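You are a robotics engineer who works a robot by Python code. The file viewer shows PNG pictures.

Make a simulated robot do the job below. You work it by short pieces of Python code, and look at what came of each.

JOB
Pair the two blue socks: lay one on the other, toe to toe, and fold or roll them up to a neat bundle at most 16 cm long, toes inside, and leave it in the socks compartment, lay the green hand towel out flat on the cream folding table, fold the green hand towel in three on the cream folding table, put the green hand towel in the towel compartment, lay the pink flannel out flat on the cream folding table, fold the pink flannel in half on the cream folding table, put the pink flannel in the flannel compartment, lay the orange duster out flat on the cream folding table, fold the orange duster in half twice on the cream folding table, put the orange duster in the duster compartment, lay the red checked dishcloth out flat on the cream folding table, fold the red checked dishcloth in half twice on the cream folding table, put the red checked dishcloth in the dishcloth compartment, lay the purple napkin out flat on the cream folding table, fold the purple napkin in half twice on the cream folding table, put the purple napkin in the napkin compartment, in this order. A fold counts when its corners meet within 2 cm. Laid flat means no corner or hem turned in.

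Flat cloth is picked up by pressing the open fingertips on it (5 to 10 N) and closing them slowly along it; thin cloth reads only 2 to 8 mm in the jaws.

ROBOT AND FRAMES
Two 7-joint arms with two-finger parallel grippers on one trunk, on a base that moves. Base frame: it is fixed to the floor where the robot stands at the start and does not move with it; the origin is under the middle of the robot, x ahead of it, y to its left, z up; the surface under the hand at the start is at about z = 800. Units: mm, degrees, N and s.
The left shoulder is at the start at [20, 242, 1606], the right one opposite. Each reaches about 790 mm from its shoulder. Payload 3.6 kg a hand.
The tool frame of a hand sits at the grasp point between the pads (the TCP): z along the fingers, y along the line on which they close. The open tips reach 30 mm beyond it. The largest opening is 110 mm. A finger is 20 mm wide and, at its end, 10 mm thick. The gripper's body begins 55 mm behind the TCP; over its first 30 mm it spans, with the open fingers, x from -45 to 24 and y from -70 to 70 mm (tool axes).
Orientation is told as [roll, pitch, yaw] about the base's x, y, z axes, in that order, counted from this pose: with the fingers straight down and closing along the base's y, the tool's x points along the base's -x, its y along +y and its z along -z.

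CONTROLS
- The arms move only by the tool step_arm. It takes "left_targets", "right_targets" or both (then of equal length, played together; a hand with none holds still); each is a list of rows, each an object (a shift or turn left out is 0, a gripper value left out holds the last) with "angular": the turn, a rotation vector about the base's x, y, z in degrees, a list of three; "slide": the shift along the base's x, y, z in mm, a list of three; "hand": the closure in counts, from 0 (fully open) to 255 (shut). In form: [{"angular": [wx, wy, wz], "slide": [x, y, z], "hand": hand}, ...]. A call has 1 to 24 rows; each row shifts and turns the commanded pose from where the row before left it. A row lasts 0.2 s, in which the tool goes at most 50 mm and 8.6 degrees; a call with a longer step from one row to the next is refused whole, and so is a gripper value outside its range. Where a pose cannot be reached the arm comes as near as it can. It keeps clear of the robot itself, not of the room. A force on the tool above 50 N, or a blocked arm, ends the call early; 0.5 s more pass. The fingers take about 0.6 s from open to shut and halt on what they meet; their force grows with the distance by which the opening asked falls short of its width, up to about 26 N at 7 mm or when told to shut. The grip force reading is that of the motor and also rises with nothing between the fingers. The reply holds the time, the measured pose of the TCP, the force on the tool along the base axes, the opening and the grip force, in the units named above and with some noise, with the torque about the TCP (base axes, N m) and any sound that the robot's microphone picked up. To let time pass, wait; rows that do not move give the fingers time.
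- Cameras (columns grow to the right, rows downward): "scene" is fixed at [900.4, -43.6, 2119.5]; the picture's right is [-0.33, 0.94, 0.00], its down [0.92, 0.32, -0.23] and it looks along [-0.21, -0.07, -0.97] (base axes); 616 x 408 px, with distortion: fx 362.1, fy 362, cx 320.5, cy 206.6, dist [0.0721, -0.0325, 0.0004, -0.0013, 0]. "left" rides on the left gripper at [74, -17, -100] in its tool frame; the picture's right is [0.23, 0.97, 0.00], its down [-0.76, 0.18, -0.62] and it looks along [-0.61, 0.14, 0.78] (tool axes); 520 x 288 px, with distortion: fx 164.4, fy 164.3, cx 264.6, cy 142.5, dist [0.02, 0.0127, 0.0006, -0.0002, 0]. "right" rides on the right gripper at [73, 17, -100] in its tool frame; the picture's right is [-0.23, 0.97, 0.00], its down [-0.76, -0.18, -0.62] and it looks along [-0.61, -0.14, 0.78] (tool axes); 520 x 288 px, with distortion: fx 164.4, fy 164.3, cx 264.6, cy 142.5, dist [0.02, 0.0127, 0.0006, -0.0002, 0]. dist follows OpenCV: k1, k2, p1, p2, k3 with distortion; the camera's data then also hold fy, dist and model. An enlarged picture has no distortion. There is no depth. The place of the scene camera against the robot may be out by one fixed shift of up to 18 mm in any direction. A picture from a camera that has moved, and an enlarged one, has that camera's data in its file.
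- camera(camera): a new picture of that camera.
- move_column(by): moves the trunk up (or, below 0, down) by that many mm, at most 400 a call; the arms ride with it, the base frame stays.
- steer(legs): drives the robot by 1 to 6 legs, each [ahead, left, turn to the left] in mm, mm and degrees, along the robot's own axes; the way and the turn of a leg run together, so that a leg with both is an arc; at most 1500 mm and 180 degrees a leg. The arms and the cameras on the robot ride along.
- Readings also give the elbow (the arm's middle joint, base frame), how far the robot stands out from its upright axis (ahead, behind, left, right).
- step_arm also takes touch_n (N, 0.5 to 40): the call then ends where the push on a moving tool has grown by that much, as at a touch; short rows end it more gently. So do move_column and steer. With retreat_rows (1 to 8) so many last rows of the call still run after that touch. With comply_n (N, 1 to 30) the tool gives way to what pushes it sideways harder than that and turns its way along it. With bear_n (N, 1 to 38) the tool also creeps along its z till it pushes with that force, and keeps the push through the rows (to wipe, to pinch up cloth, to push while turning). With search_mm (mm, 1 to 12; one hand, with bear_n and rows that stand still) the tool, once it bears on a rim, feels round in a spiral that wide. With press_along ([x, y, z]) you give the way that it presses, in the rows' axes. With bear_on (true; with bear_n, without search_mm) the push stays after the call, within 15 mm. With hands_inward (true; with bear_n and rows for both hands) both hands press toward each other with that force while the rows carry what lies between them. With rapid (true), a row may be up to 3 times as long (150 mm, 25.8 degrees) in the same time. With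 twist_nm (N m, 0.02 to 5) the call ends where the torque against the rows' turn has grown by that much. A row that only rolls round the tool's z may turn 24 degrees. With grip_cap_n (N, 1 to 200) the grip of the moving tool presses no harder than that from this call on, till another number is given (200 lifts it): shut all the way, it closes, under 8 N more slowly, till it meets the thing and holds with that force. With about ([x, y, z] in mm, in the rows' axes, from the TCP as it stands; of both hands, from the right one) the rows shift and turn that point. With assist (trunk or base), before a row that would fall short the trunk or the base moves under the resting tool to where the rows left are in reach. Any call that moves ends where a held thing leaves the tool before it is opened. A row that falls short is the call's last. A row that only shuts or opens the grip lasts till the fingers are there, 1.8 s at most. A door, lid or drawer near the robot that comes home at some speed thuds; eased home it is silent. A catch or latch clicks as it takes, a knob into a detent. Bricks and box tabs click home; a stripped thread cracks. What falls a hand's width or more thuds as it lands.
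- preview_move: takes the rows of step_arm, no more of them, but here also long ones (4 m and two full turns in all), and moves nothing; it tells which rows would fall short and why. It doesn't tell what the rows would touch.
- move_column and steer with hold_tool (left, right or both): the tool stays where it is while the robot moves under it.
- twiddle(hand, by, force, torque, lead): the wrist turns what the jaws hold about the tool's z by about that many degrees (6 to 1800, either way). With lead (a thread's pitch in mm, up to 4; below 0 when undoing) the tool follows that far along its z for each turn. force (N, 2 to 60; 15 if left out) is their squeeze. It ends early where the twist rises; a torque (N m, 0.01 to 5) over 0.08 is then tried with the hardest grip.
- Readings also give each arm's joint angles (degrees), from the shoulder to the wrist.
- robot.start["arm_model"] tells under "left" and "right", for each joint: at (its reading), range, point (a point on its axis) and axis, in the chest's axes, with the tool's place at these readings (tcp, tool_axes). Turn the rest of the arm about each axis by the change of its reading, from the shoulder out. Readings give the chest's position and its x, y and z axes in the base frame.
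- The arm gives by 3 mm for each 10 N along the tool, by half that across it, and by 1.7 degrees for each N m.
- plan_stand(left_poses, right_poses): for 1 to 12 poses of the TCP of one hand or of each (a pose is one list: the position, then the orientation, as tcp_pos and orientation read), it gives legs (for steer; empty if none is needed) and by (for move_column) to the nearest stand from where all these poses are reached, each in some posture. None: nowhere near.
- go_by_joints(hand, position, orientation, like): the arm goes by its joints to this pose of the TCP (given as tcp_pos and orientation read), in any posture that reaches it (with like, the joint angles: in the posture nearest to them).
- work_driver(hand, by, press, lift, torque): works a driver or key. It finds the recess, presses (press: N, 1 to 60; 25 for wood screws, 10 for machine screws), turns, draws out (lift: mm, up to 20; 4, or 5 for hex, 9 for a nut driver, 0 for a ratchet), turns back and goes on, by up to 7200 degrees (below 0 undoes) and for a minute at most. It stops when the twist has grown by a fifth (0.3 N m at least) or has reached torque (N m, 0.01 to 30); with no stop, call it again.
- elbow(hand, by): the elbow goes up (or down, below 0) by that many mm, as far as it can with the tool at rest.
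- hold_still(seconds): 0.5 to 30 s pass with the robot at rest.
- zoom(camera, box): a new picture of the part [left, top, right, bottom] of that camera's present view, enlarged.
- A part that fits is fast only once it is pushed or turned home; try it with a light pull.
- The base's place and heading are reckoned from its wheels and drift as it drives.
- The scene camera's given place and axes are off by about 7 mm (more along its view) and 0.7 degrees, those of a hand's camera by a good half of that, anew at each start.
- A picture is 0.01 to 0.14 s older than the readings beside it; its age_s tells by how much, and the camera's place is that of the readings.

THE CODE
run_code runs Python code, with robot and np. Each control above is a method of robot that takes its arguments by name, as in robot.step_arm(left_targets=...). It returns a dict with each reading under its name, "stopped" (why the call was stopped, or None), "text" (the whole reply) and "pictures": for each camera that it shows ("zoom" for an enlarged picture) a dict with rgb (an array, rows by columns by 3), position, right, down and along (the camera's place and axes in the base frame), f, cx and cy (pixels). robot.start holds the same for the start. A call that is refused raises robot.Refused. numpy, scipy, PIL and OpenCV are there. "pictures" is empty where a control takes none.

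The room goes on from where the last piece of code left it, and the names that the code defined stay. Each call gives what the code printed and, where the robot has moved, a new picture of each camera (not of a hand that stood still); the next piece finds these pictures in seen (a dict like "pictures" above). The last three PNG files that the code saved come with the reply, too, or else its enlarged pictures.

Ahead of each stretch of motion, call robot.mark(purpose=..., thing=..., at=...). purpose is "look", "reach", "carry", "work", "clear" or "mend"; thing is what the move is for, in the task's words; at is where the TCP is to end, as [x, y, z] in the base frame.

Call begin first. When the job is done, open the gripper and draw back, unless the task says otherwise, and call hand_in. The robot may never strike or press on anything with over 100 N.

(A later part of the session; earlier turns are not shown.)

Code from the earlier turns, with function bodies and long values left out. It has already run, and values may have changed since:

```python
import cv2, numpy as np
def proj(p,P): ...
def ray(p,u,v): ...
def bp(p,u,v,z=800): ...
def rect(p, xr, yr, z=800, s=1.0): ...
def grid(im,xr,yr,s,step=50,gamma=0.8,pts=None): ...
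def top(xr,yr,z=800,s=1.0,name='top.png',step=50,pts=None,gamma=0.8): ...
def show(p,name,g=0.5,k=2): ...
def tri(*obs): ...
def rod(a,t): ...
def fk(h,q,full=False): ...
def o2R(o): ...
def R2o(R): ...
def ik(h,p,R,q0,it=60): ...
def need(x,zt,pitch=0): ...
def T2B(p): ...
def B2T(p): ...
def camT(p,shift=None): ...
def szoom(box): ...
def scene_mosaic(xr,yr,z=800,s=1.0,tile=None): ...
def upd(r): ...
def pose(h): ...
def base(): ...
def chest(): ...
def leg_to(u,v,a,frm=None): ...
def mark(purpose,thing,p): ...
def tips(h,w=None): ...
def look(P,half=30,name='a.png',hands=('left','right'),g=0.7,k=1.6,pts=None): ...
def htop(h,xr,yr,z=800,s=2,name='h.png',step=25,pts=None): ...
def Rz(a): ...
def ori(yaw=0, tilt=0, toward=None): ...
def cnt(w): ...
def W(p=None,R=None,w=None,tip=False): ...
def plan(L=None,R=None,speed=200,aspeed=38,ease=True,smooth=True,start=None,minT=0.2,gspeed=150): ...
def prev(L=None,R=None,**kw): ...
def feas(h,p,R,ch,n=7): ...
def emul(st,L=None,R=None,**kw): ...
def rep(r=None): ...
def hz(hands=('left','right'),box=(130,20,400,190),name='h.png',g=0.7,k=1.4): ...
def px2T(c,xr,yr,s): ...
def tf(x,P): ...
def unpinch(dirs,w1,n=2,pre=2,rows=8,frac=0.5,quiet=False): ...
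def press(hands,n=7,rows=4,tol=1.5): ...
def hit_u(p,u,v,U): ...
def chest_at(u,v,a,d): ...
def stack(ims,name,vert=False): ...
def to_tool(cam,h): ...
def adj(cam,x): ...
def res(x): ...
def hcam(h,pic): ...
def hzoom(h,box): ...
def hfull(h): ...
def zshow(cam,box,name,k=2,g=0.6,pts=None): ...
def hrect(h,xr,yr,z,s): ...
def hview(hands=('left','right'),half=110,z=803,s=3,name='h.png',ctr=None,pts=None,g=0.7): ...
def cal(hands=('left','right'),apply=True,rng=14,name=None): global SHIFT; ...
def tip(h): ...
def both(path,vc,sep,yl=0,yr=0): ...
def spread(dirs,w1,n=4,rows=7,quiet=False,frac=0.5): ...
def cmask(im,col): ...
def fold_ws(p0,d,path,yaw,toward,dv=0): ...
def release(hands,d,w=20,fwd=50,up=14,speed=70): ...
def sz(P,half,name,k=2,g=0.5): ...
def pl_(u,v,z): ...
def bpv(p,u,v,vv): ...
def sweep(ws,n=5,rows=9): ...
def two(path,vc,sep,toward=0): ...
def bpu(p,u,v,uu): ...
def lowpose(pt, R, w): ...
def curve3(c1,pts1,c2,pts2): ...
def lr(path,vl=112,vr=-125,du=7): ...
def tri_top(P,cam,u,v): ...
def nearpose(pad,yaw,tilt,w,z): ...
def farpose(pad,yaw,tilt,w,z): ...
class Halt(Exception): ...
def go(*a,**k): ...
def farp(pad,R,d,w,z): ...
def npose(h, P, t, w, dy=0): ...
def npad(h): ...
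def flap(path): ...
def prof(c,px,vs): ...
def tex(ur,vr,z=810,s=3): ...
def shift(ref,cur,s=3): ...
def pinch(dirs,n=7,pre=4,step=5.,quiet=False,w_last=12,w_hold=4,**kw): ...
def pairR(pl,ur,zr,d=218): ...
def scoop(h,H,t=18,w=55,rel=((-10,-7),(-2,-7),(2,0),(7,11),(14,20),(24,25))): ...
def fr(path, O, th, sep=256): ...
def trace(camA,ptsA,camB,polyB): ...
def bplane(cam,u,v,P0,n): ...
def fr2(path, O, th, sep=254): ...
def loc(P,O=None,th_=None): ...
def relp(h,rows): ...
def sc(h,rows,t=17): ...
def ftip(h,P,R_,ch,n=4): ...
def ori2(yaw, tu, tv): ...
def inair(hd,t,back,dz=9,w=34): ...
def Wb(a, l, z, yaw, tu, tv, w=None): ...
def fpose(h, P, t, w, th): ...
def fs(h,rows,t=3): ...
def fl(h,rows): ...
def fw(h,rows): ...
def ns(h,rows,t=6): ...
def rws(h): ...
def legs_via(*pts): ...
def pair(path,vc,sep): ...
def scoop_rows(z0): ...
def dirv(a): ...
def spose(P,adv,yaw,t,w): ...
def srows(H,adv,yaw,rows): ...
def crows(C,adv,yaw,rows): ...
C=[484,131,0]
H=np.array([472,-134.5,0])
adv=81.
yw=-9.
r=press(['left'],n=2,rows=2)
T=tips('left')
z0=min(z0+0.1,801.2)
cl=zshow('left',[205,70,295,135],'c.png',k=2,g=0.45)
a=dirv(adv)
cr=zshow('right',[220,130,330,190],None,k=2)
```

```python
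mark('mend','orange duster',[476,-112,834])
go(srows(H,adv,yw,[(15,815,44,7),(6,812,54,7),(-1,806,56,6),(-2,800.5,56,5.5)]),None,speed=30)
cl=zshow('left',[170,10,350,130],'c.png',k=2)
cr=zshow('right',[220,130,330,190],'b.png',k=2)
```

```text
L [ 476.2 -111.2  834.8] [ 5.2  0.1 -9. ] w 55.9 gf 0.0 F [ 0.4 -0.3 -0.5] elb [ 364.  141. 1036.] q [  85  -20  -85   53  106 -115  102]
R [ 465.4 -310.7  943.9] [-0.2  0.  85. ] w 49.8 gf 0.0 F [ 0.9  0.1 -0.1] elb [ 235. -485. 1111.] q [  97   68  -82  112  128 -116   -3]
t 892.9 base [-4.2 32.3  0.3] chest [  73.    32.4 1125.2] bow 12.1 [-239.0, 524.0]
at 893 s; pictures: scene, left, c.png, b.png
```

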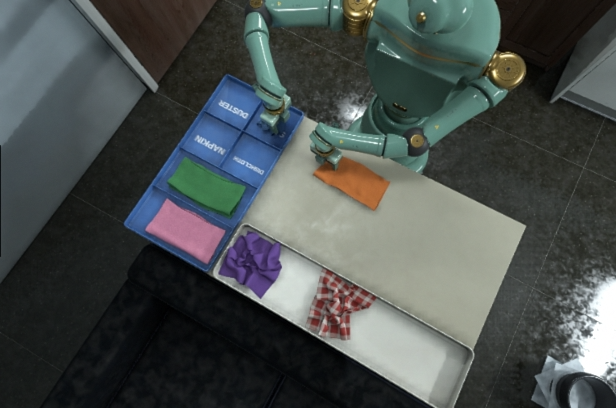

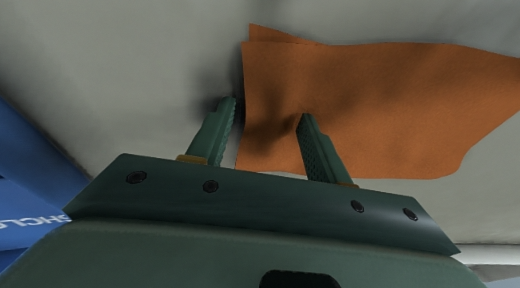

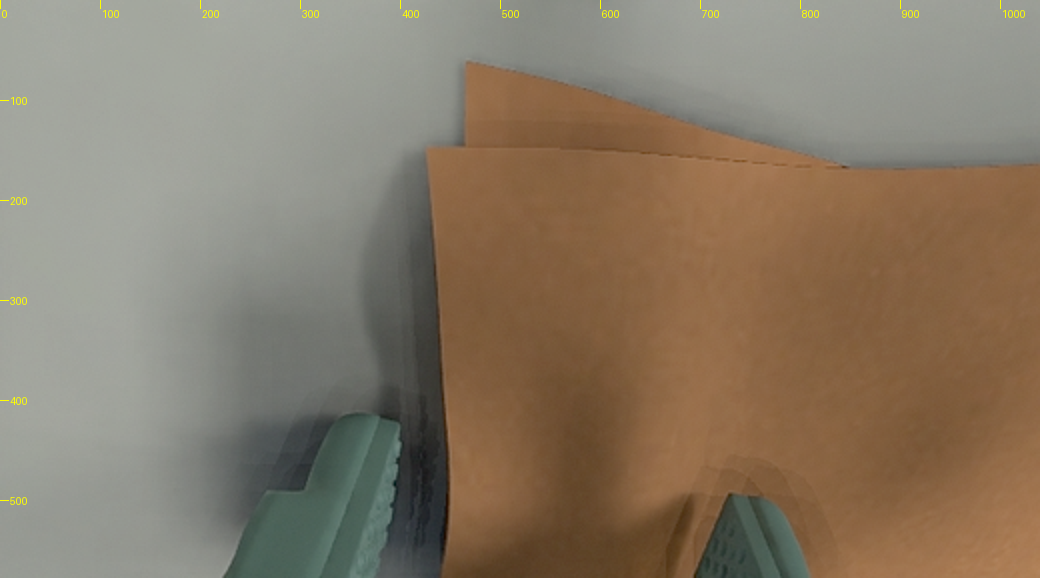

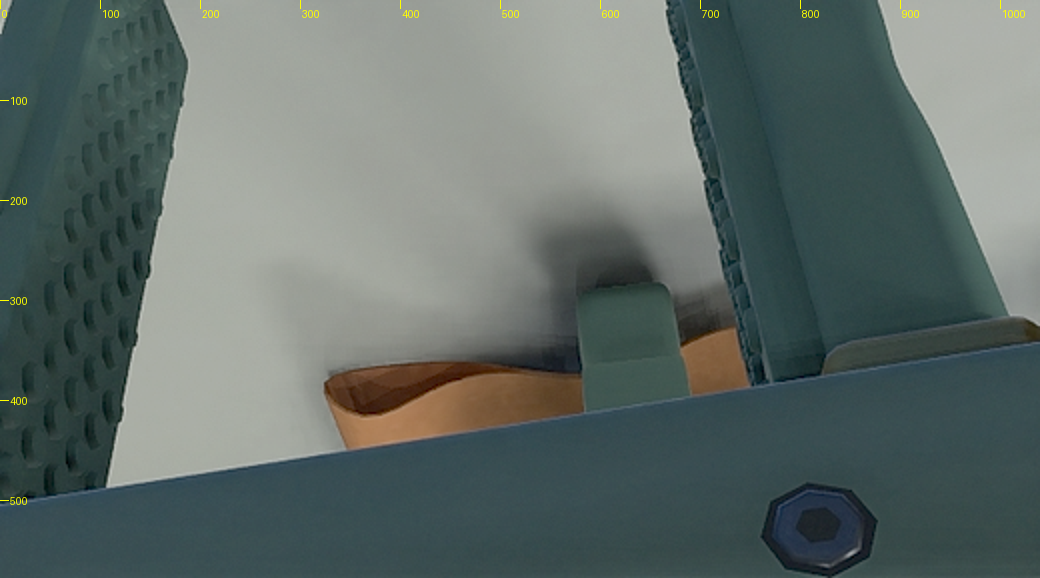

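```python
mark('mend','orange duster',[478,-86,848])
r=press(['left'],n=2,rows=2)
s=[float(x) for x in T2B(dirv(adv)*4.5)]
r=upd(robot.step_arm(left_targets=[{'slide':s}]*4,bear_n=2));rep(r)
print(tips('left')[0], (tips('left')[0][:2].mean(0)-H)@dirv(adv))
cl=zshow('left',[170,10,350,130],'c.png',k=2)
cr=zshow('right',[220,130,330,190],'b.png',k=2)
```

```text
L [478.7 -93.2 833.9] [ 5.  0. -9.] w 56.0 gf 0.6 F [-0.6 -0.6  2.5] elb [ 372.  159. 1038.] q [  85  -16  -85   59  107 -115  104]
R [ 465.2 -310.7  944. ] [-0.2  0.  85. ] w 49.8 gf 0.0 F [-0.  -0.6  0.6] elb [ 235. -485. 1111.] q [  97   68  -82  112  128 -116   -3]
t 894.9 base [-4.2 32.3  0.3] chest [  72.8   32.3 1125.2] bow 12.1 [-239.0, 524.0]
[[ 484.6 -119.7  801.6]
 [ 464.8 -116.6  801.6]
 [ 463.3 -126.4  800.7]
 [ 483.  -129.5  800.7]] 16.58548398085069
at 895 s; pictures: scene, left, c.png, b.png
```

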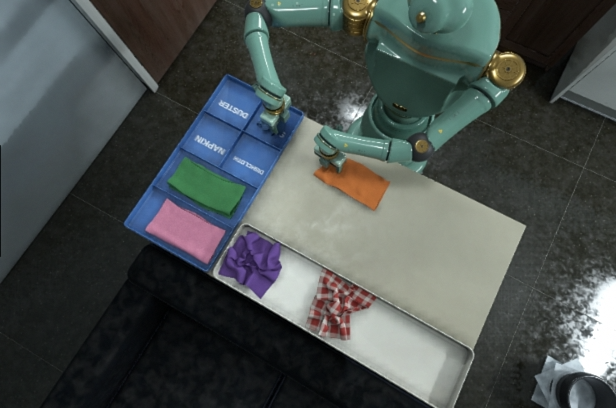

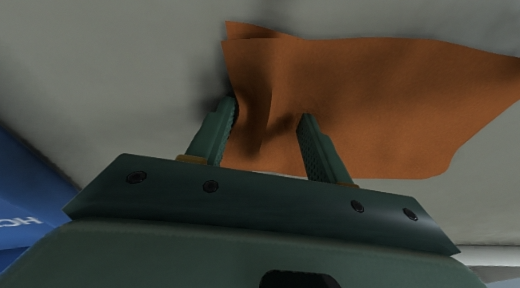

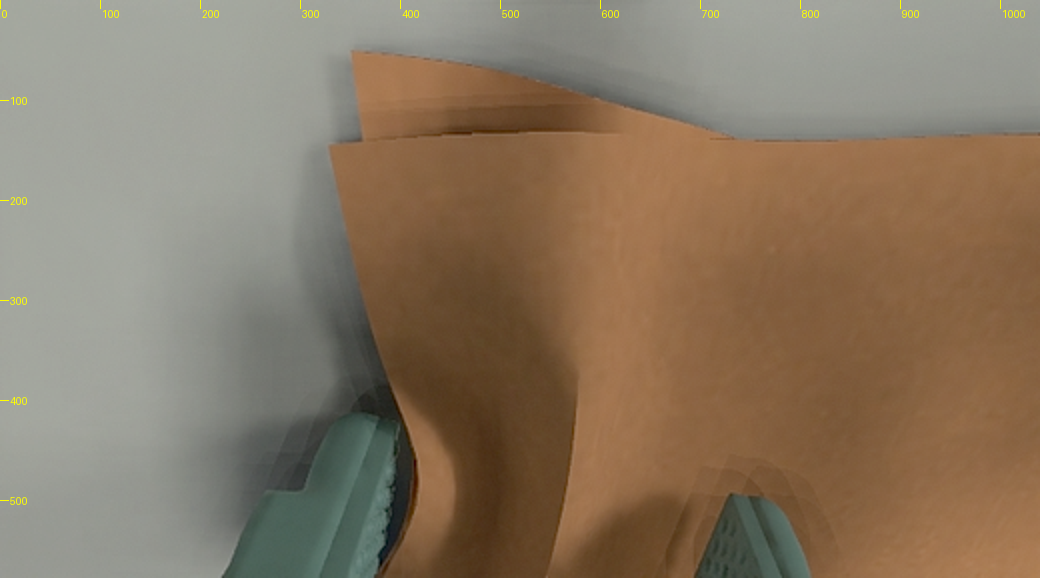

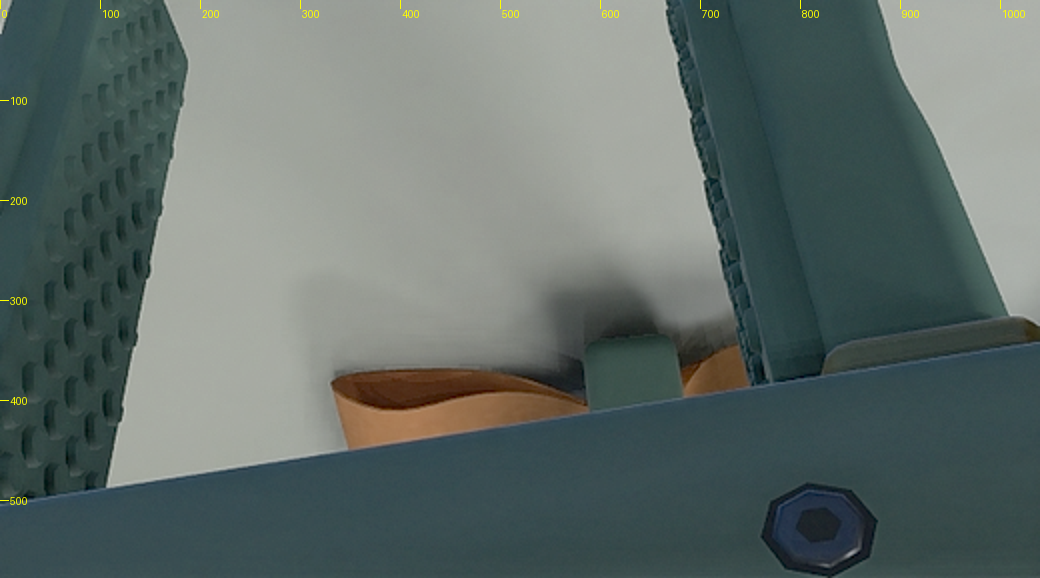

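```python
go(srows(H,adv,yw,[(20,801.5,56,5.5),(24,804.5,56,6),(28,808.5,54,7),(32,812,48,7)]),None,speed=22)
cl=zshow('left',[170,15,350,140],'c.png',k=2)
cr=zshow('right',[220,130,330,190],'b.png',k=2)
top((380,630),(-200,200),803,2.6,'a.png');
```

```text
L [480.9 -83.3 844.5] [ 7.  -0.1 -9. ] w 48.0 gf 0.0 F [ 0.4  0.2 -0.4] elb [ 376.  166. 1042.] q [  86  -15  -86   61  110 -118  106]
R [ 465.4 -310.7  943.9] [-0.2  0.  85. ] w 49.8 gf 0.1 F [ 0.4 -0.4 -0.3] elb [ 235. -485. 1111.] q [  97   68  -82  112  128 -116   -3]
t 896.4 base [-4.2 32.3  0.3] chest [  73.    32.4 1125.2] bow 12.1 [-239.0, 524.0]
at 896 s; pictures: scene, left, c.png, b.png, a.png
```

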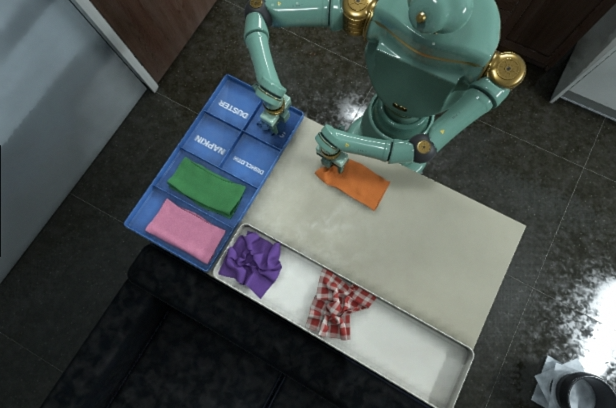

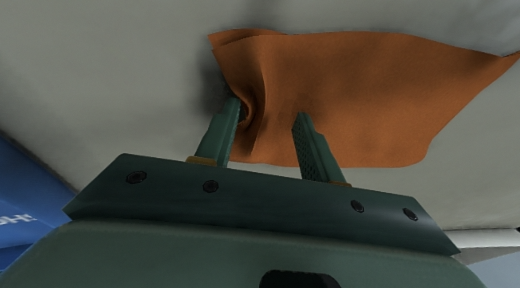

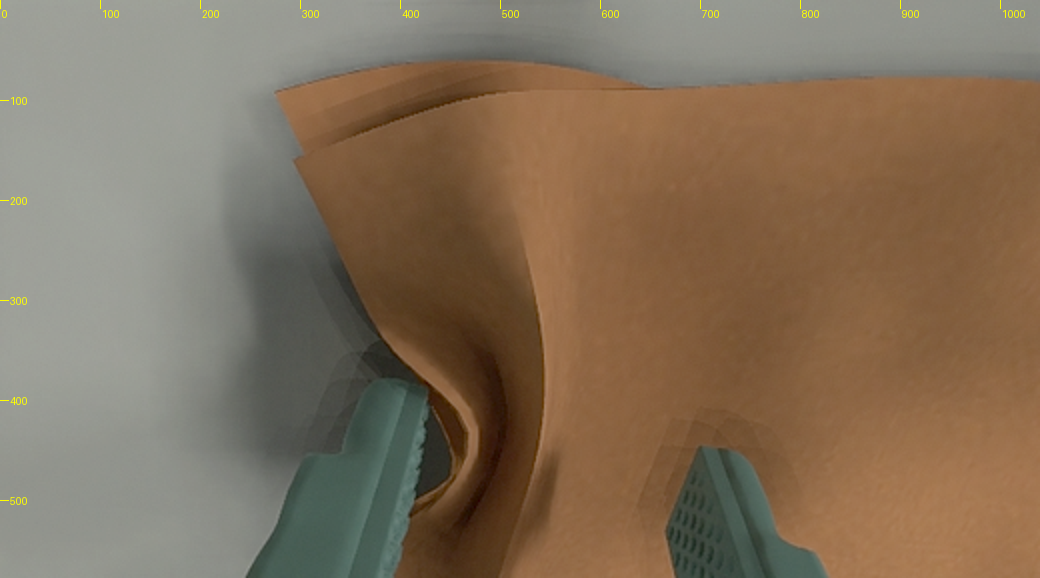

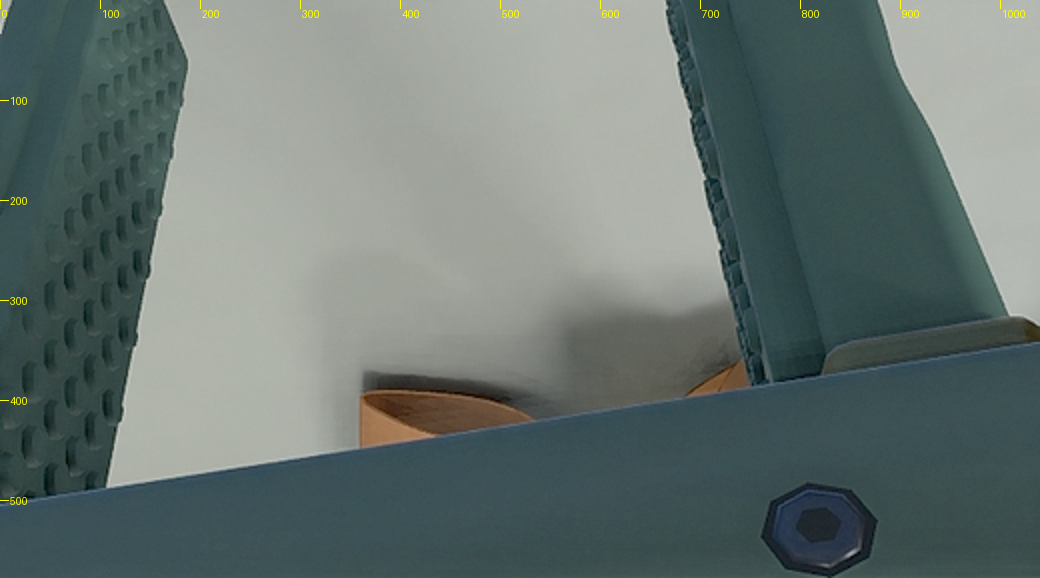

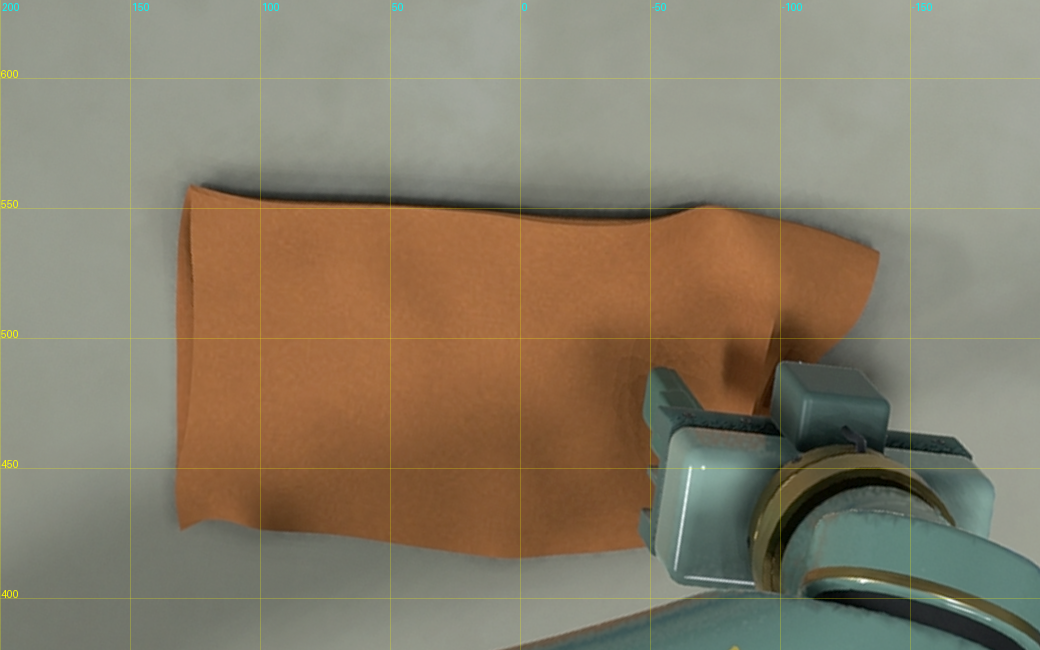

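```python
go(srows(H,adv,yw,[(35,816.5,44,7),(37,821,36,7)]),None,speed=22)
cl=zshow('left',[170,15,350,140],'c.png',k=2)
```

```text
L [478.9 -84.  852.4] [ 7.  0. -9.] w 35.6 gf 0.0 F [-0.4 -0.1  0.1] elb [ 375.  168. 1050.] q [  87  -15  -86   61  111 -119  107]
R [ 465.4 -310.7  943.9] [-0.2  0.  85. ] w 49.8 gf 0.1 F [0.4 0.2 0.6] elb [ 235. -485. 1111.] q [  97   68  -82  112  128 -116   -3]
t 898.2 base [-4.2 32.3  0.3] chest [  73.    32.4 1125.2] bow 12.1 [-239.0, 524.0]
at 898 s; pictures: scene, left, c.png
```

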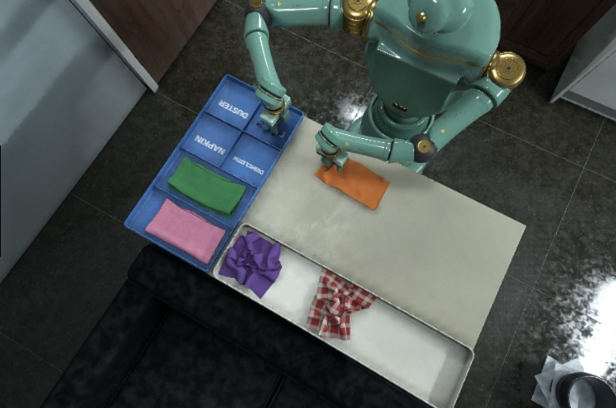

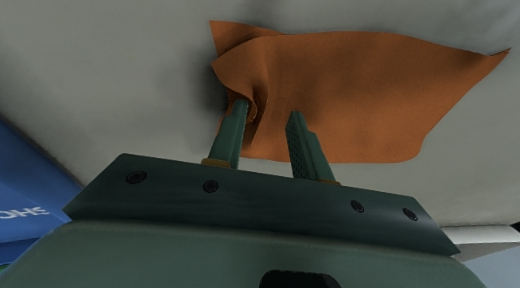

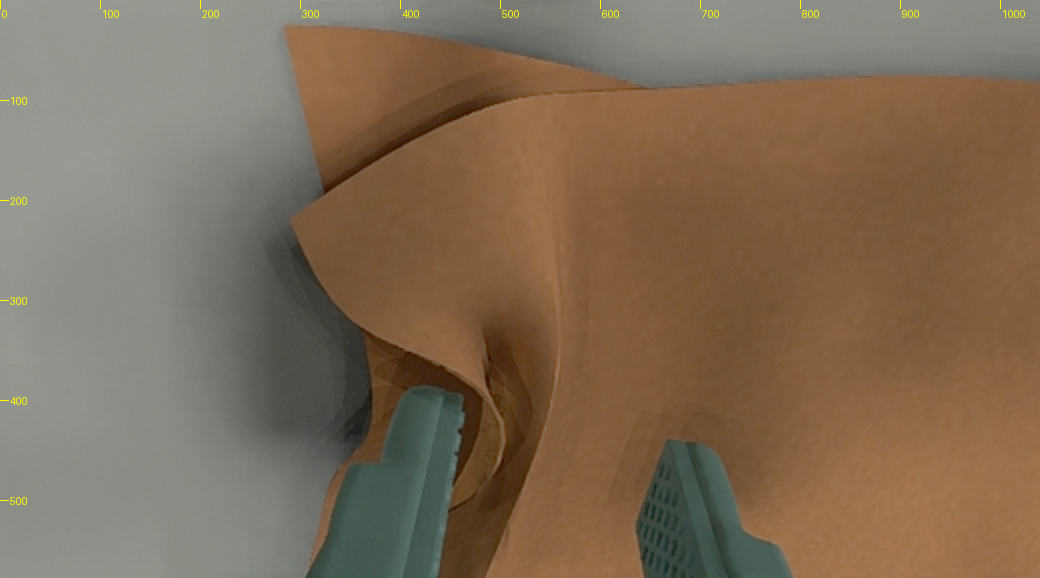

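```python
mark('mend','orange duster',[476,-108,840])
go(srows(H,adv,yw,[(26,818,44,7),(14,813,54,7),(4,808,56,6)]),None,speed=30)
cl=zshow('left',[170,0,370,150],'c.png',k=2)
top((380,630),(-200,200),803,2.6,'a.png')
for t in (20,30,40,50):
    print(t,prev(srows(H,adv,yw,[(10,801,56,6),(30,812,50,t),(36,812,10,t)]),None)[1][:200])
```

```text
L [ 475.5 -106.   842.8] [ 6.2  0.2 -8.9] w 55.8 gf 0.0 F [-1.  -0.4  0.1] elb [ 365.  142. 1044.] q [  86  -20  -85   54  108 -117  104]
R [ 465.4 -310.8  943.9] [-0.2  0.  85. ] w 49.8 gf 0.0 F [-1.  -0.6 -0.1] elb [ 235. -485. 1111.] q [  97   68  -82  112  128 -116   -3]
t 900.3 base [-4.2 32.3  0.3] chest [  73.    32.4 1125.2] bow 12.1 [-239.0, 524.0]
20 left hand would fall short: row 3, 4, 5 (row 3: joint 2 at its end (1 is at the shoulder); short by 5.0 mm and 5.0 degrees; no clear posture reaches the last pose from here; it does with the base 0.0 
30 left hand would fall short: row 3, 4, 5, 6 (row 3: joint 2 at its end (1 is at the shoulder); short by 7.0 mm and 7.0 degrees; no clear posture reaches the last pose from here; it does with the base 0
40 left hand would fall short: row 3, 4, 5, 6, 7, 8 (row 3: joint 2 at its end (1 is at the shoulder); short by 4.0 mm and 7.0 degrees; no clear posture reaches the last pose from here; it does with the 
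50 left hand would fall short: row 3, 4, 5, 6, 7, 8, 9 (row 3: joint 2 at its end (1 is at the shoulder); short by 3.0 mm and 7.0 degrees; no clear posture reaches the last pose from here; it does with t
at 900 s; pictures: scene, left, c.png, a.png
```

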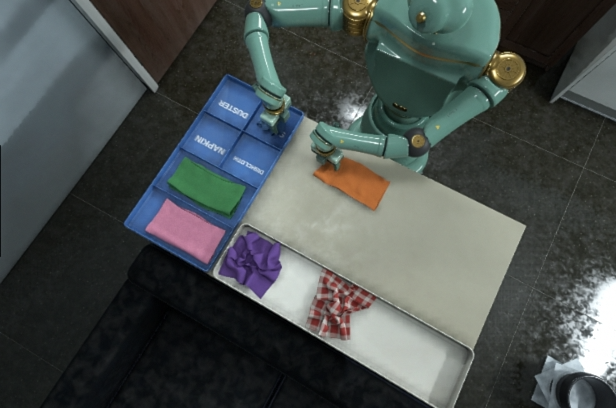

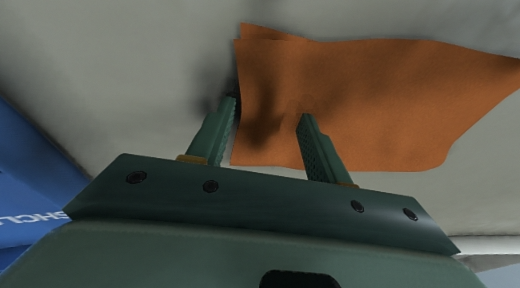

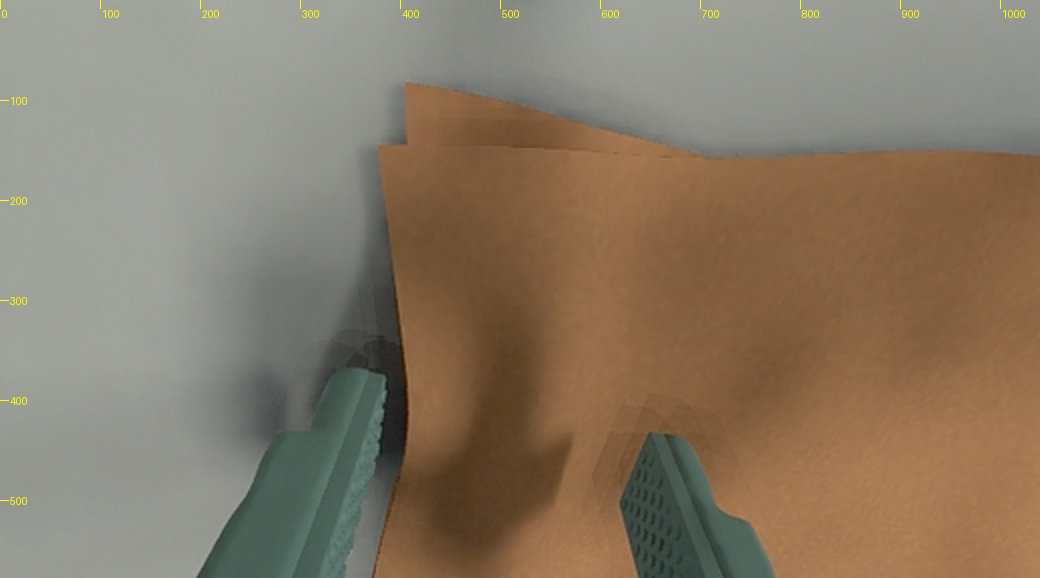

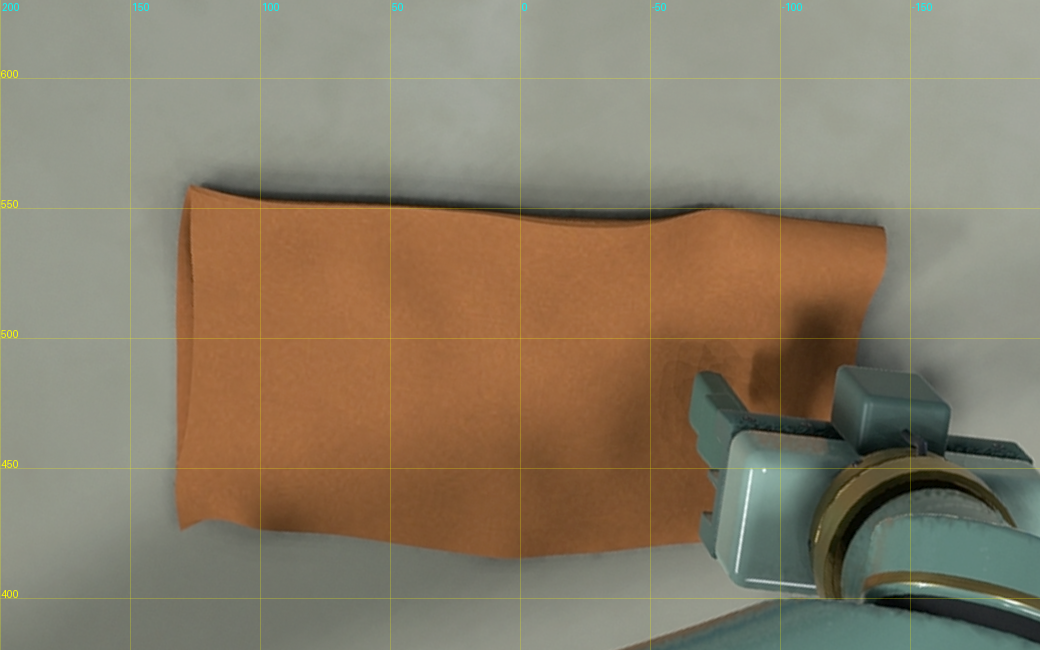

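```python
H2=np.array([463,-124,0.])
path=srows(H2,adv,yw,[(-4,801,56,6),(12,801,56,6),(22,810,50,35),(28,812,10,35)])+crows(C,87,-4,[(222,835,-20),(172,880,-5),(133,905,7),(95,890,14),(62,863,22),(44,845,27),(19,820,26)])
for dv in (-100,-150,-200):
    print(dv,str(emul((-4,32+dv,0,480),path,None))[:300])
```

```text
-100 ok
-150 ok
-200 ok
at 900 s; pictures: scene
```

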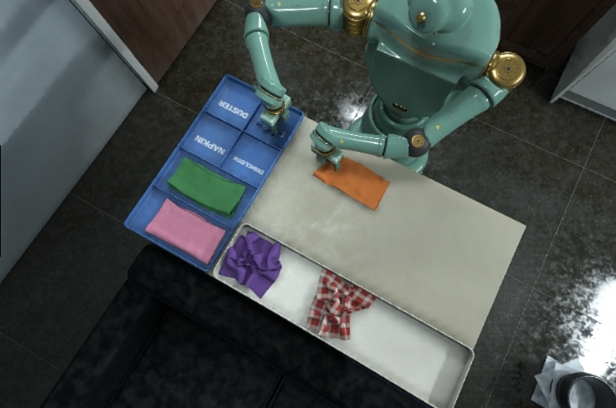

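```python
mark('mend','orange duster',[475,-106,843])
r=upd(robot.steer(legs=[leg_to(-4,-118,0.3,frm=base())],hold_tool='left'));rep(r)
cl=zshow('left',[170,0,370,150],'c.png',k=2)
print(tips('left')[0])
```

```text
L [ 477.5 -105.7  842.4] [ 6.3  0.2 -8.9] w 55.8 gf 0.1 F [-0.8 -0.1  0.4] elb [ 392.  154. 1036.] q [  86   10  -86   90  112 -119  110]
R [ 464.1 -461.4  945.6] [-0.2  0.  85.1] w 49.8 gf 0.0 F [0.7 0.8 0.1] elb [ 237. -637. 1116.] q [  97   68  -82  112  128 -115   -3]
t 904.0 base [   1.  -114.7    0. ] chest [  72.2 -117.1 1126.2] bow 12.0 [-239.0, 524.0]
[[ 483.5 -131.4  809.5]
 [ 463.8 -128.3  809.6]
 [ 462.2 -138.1  808.5]
 [ 482.  -141.2  808.4]]
at 904 s; pictures: scene, right, c.png
```

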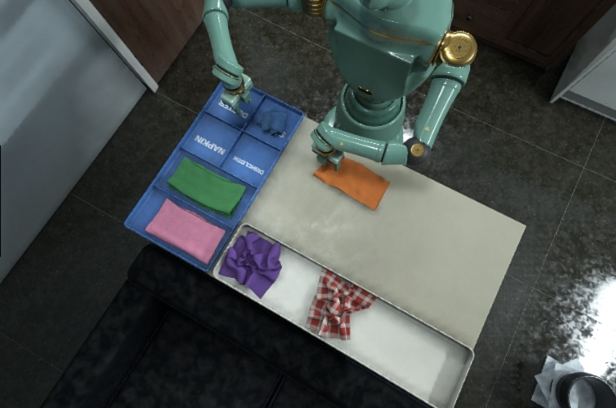

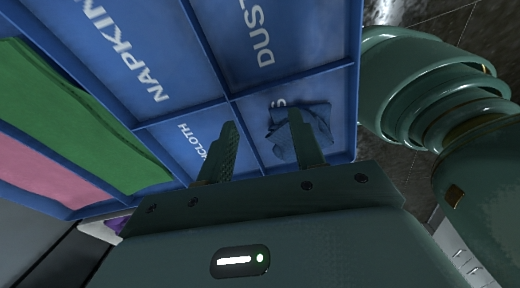

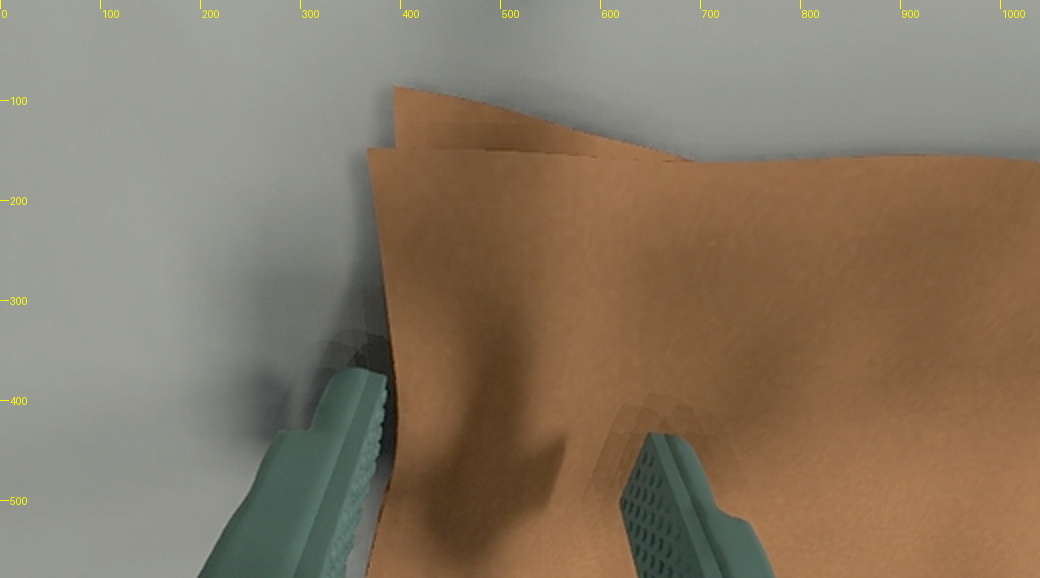

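```python
for p in [(369,149),(395,87),(381,250),(392,340),(397,410),(392,490)]: print(p,bp(cl,*p,805).round(1))
H2=np.array([463,-126.5,0.]);adv=85.;yw=-5.
go(srows(H2,adv,yw,[(-4,806,56,6),(-4,801.5,56,5.5)]),None,speed=40,quiet=True)
r=press(['left'],n=2,rows=2)
s=[float(x) for x in T2B(dirv(adv)*4.5)]
r=upd(robot.step_arm(left_targets=[{'slide':s}]*4,bear_n=2));rep(r)
print(tips('left')[0], (tips('left')[0][:2].mean(0)-H2)@dirv(adv))
cl=zshow('left',[170,10,350,140],'c.png',k=2)
```

```text
(369, 149) [ 422.3 -128.3  805. ]
(395, 87) [ 413.3 -123.7  805. ]
(381, 250) [ 438.4 -126.9  805. ]
(392, 340) [ 455.6 -125.4  805. ]
(397, 410) [ 471.4 -124.8  805. ]
(392, 490) [ 492.6 -126.6  805. ]
L [466.4 -87.2 833.2] [ 5.   0.  -5.3] w 55.7 gf 0.7 F [ 0.2 -1.7  1. ] elb [ 386.  176. 1032.] q [  85   15  -87   95  111 -116  114]
R [ 464.1 -461.1  945.8] [-0.2  0.  85.1] w 49.8 gf 0.2 F [ 0.1 -0.1  0.3] elb [ 237. -637. 1116.] q [  97   68  -82  112  128 -115   -3]
t 907.0 base [   0.9 -114.6    0. ] chest [  72.4 -116.  1126. ] bow 12.0 [-239.0, 524.0]
[[ 474.  -113.2  800.9]
 [ 454.1 -111.3  800.9]
 [ 453.2 -121.3  800. ]
 [ 473.1 -123.1  800. ]] 14.276805344712892
at 907 s; pictures: scene, left, c.png
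```

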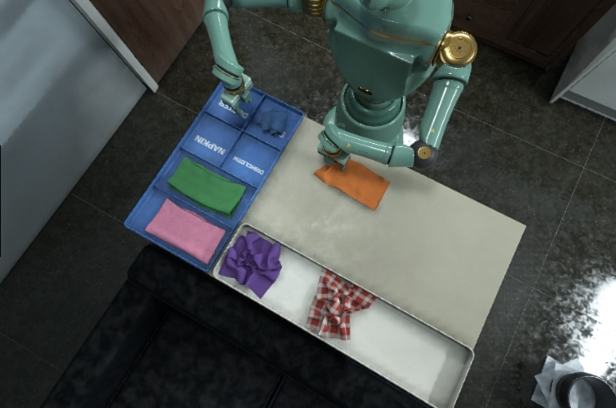

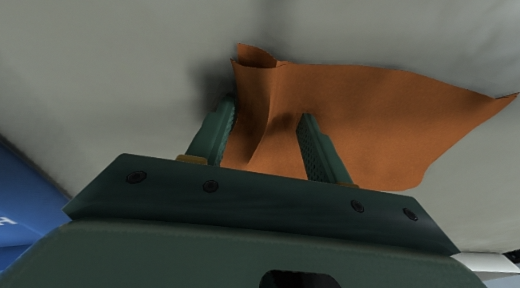

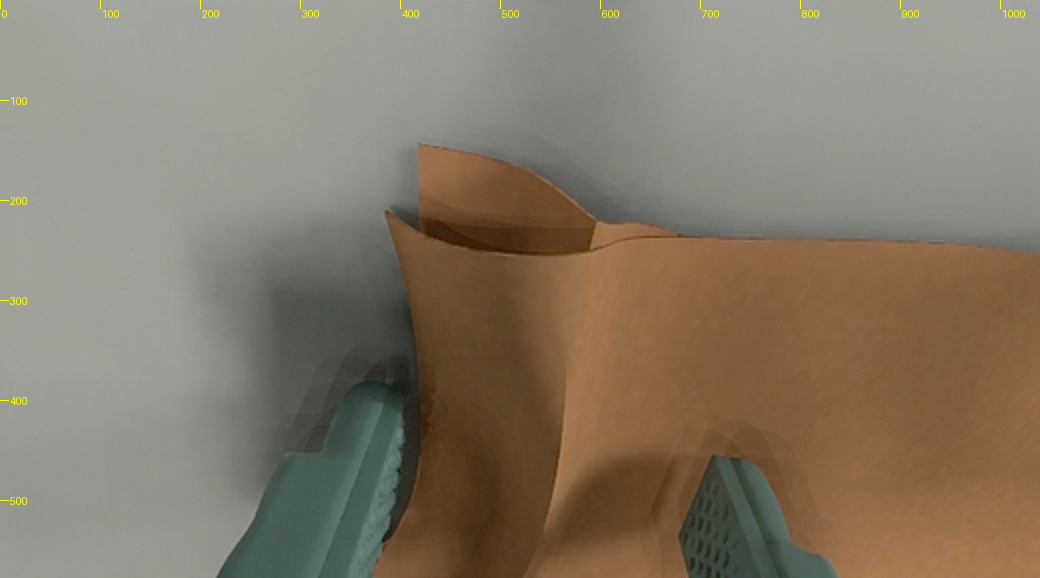

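```python
go(srows(H2,adv,yw,[(17,803,56,9),(20,806,56,17),(23,810,54,26),(26,813,50,34)]),None,speed=22,aspeed=18)
cl=zshow('left',[170,10,350,140],'c.png',k=2)
```

```text
L [464.7 -95.7 852. ] [34.2 -0.3 -4.8] w 50.4 gf 0.1 F [ 0.1  0.4 -0.5] elb [ 396.   68. 1100.] q [ 100   -6 -109   78  134 -133  129]
R [ 464.2 -461.   945.7] [-0.2  0.  85.1] w 49.8 gf 0.0 F [-0.1 -0.2 -0.8] elb [ 237. -637. 1116.] q [  97   68  -82  112  128 -115   -3]
t 909.8 base [   0.9 -114.6    0. ] chest [  72.5 -116.  1126. ] bow 12.0 [-239.0, 524.0]
at 910 s; pictures: scene, left, c.png
```

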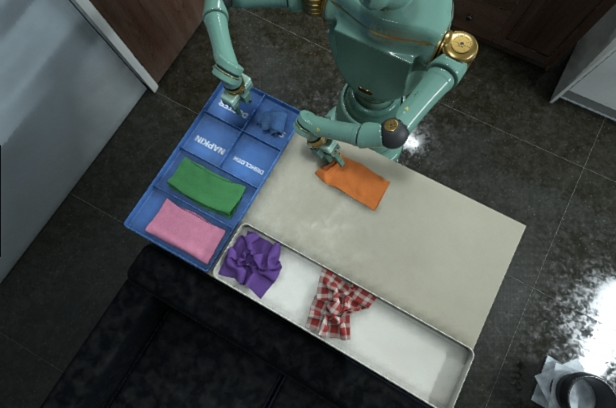

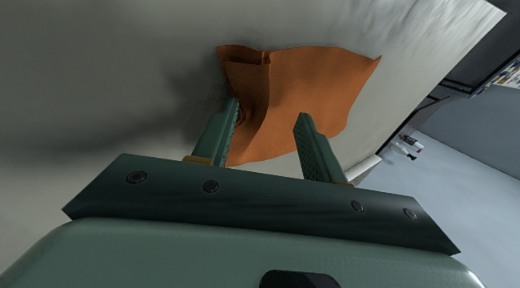

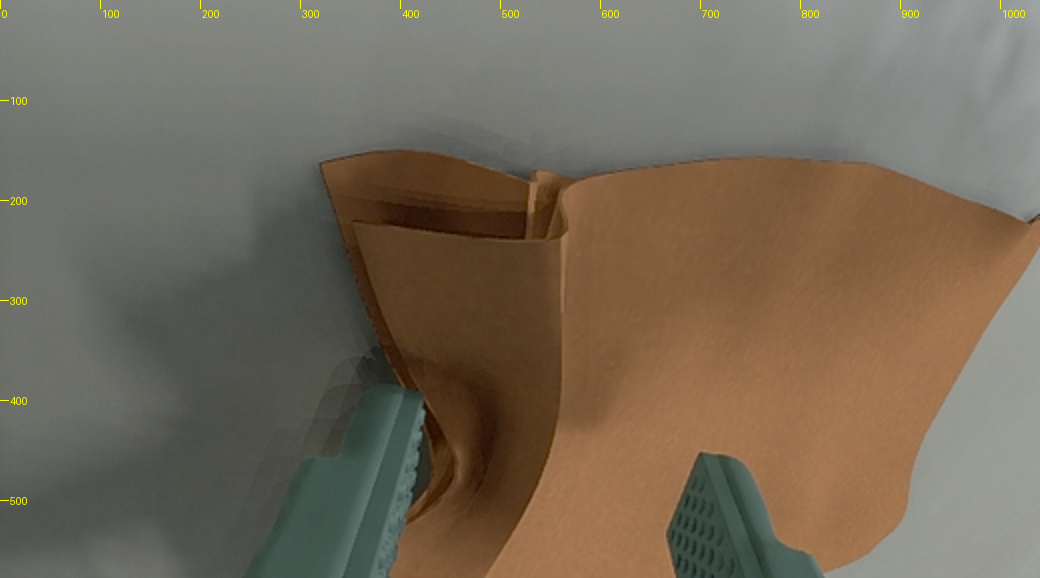

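```python
go(srows(H2,adv,yw,[(28,819,46,37),(29,825,40,40)]),None,speed=20,aspeed=15)
cl=zshow('left',[170,10,350,140],'c.png',k=2)
```

```text
L [ 465.9 -100.3  859. ] [40.2  0.  -5.2] w 39.8 gf 0.2 F [-0.5  0.2 -0.3] elb [ 393.   39. 1111.] q [ 102  -11 -112   73  141 -138  131]
R [ 464.2 -461.1  945.8] [-0.2  0.  85.1] w 49.8 gf 0.1 F [ 0.4 -0.   0.5] elb [ 237. -637. 1116.] q [  97   68  -82  112  128 -115   -3]
t 911.4 base [   0.9 -114.6    0. ] chest [  72.6 -116.1 1125.7] bow 12.0 [-239.0, 524.0]
at 911 s; pictures: scene, left, c.png
```

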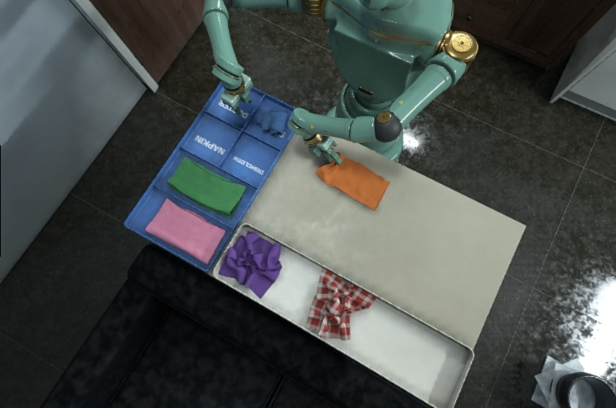

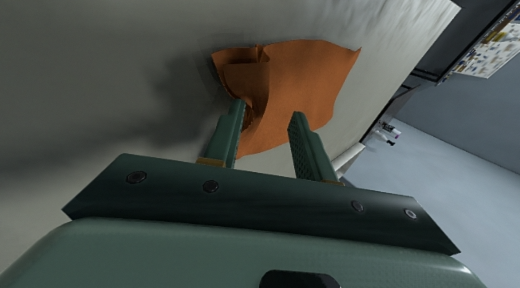

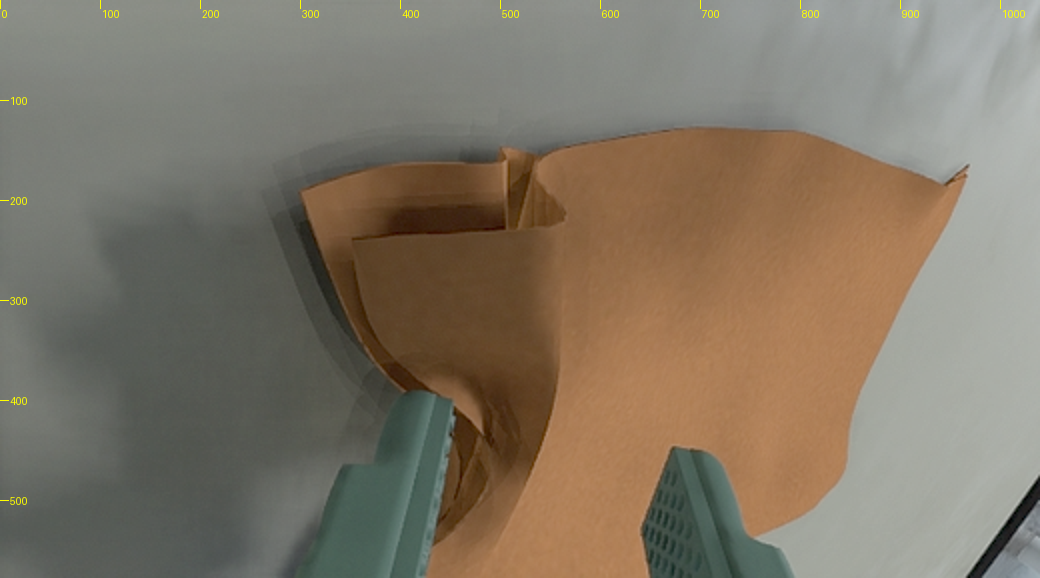

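```python
cl=zshow('left',[215,80,305,140],'c.png',k=2,g=0.4)
sz([466,-95,820],28,'a.png');
```

```text
at 911 s; pictures: c.png, a.png
```

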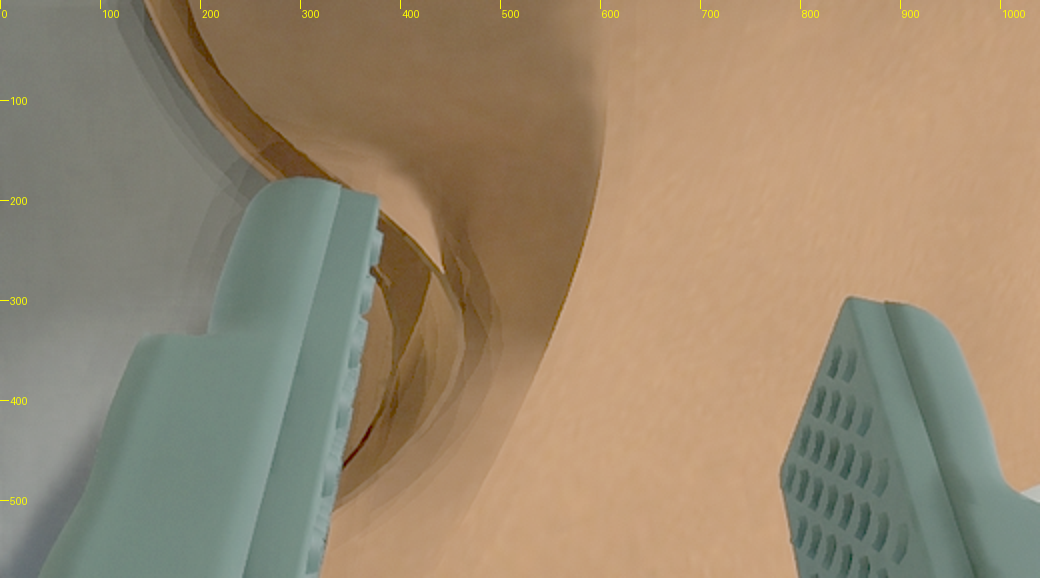

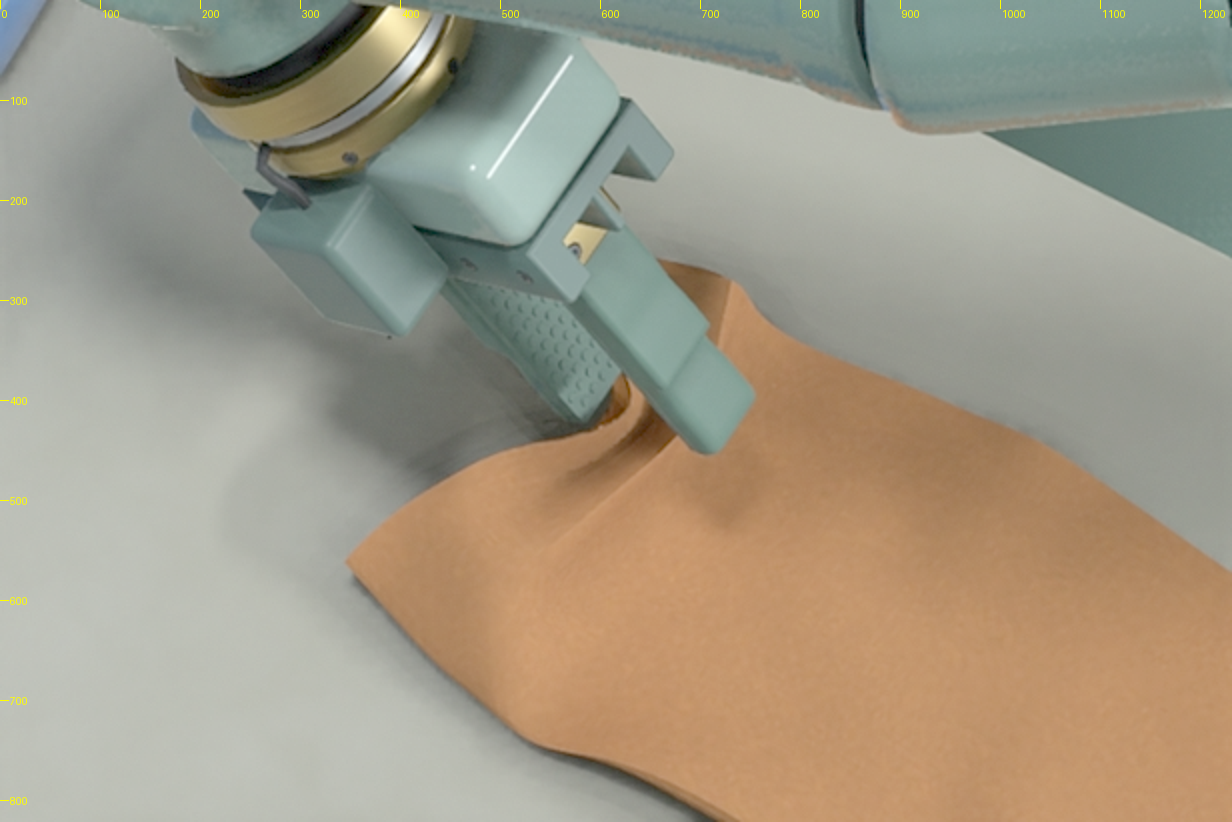

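```python
go(srows(H2,adv,yw,[(24,816,46,30),(18,808,46,15),(15,803,42,5),(15,801.5,40,2.5)]),None,speed=25,aspeed=25)
cl=zshow('left',[170,10,350,140],'c.png',k=2)
print(tips('left'))
```

```text
L [465.2 -92.1 832.7] [ 2.4  0.3 -5. ] w 39.9 gf 0.1 F [0.  0.6 0.9] elb [ 385.  177. 1029.] q [  84   15  -86   95  110 -114  112]
R [ 464.2 -461.1  945.8] [-0.2  0.  85.1] w 49.8 gf 0.0 F [ 0.  -0.1 -0.6] elb [ 237. -637. 1116.] q [  97   68  -82  112  128 -115   -3]
t 913.7 base [   0.9 -114.6    0. ] chest [  72.2 -116.  1126.6] bow 12.0 [-239.0, 524.0]
[[[ 473.4 -111.5  801.8]
  [ 453.5 -109.8  801.9]
  [ 452.6 -119.8  801.5]
  [ 472.5 -121.5  801.4]]

 [[ 476.9  -71.8  803.5]
  [ 457.   -70.1  803.6]
  [ 457.8  -60.1  804. ]
  [ 477.7  -61.9  803.9]]]
at 914 s; pictures: scene, left, c.png
```

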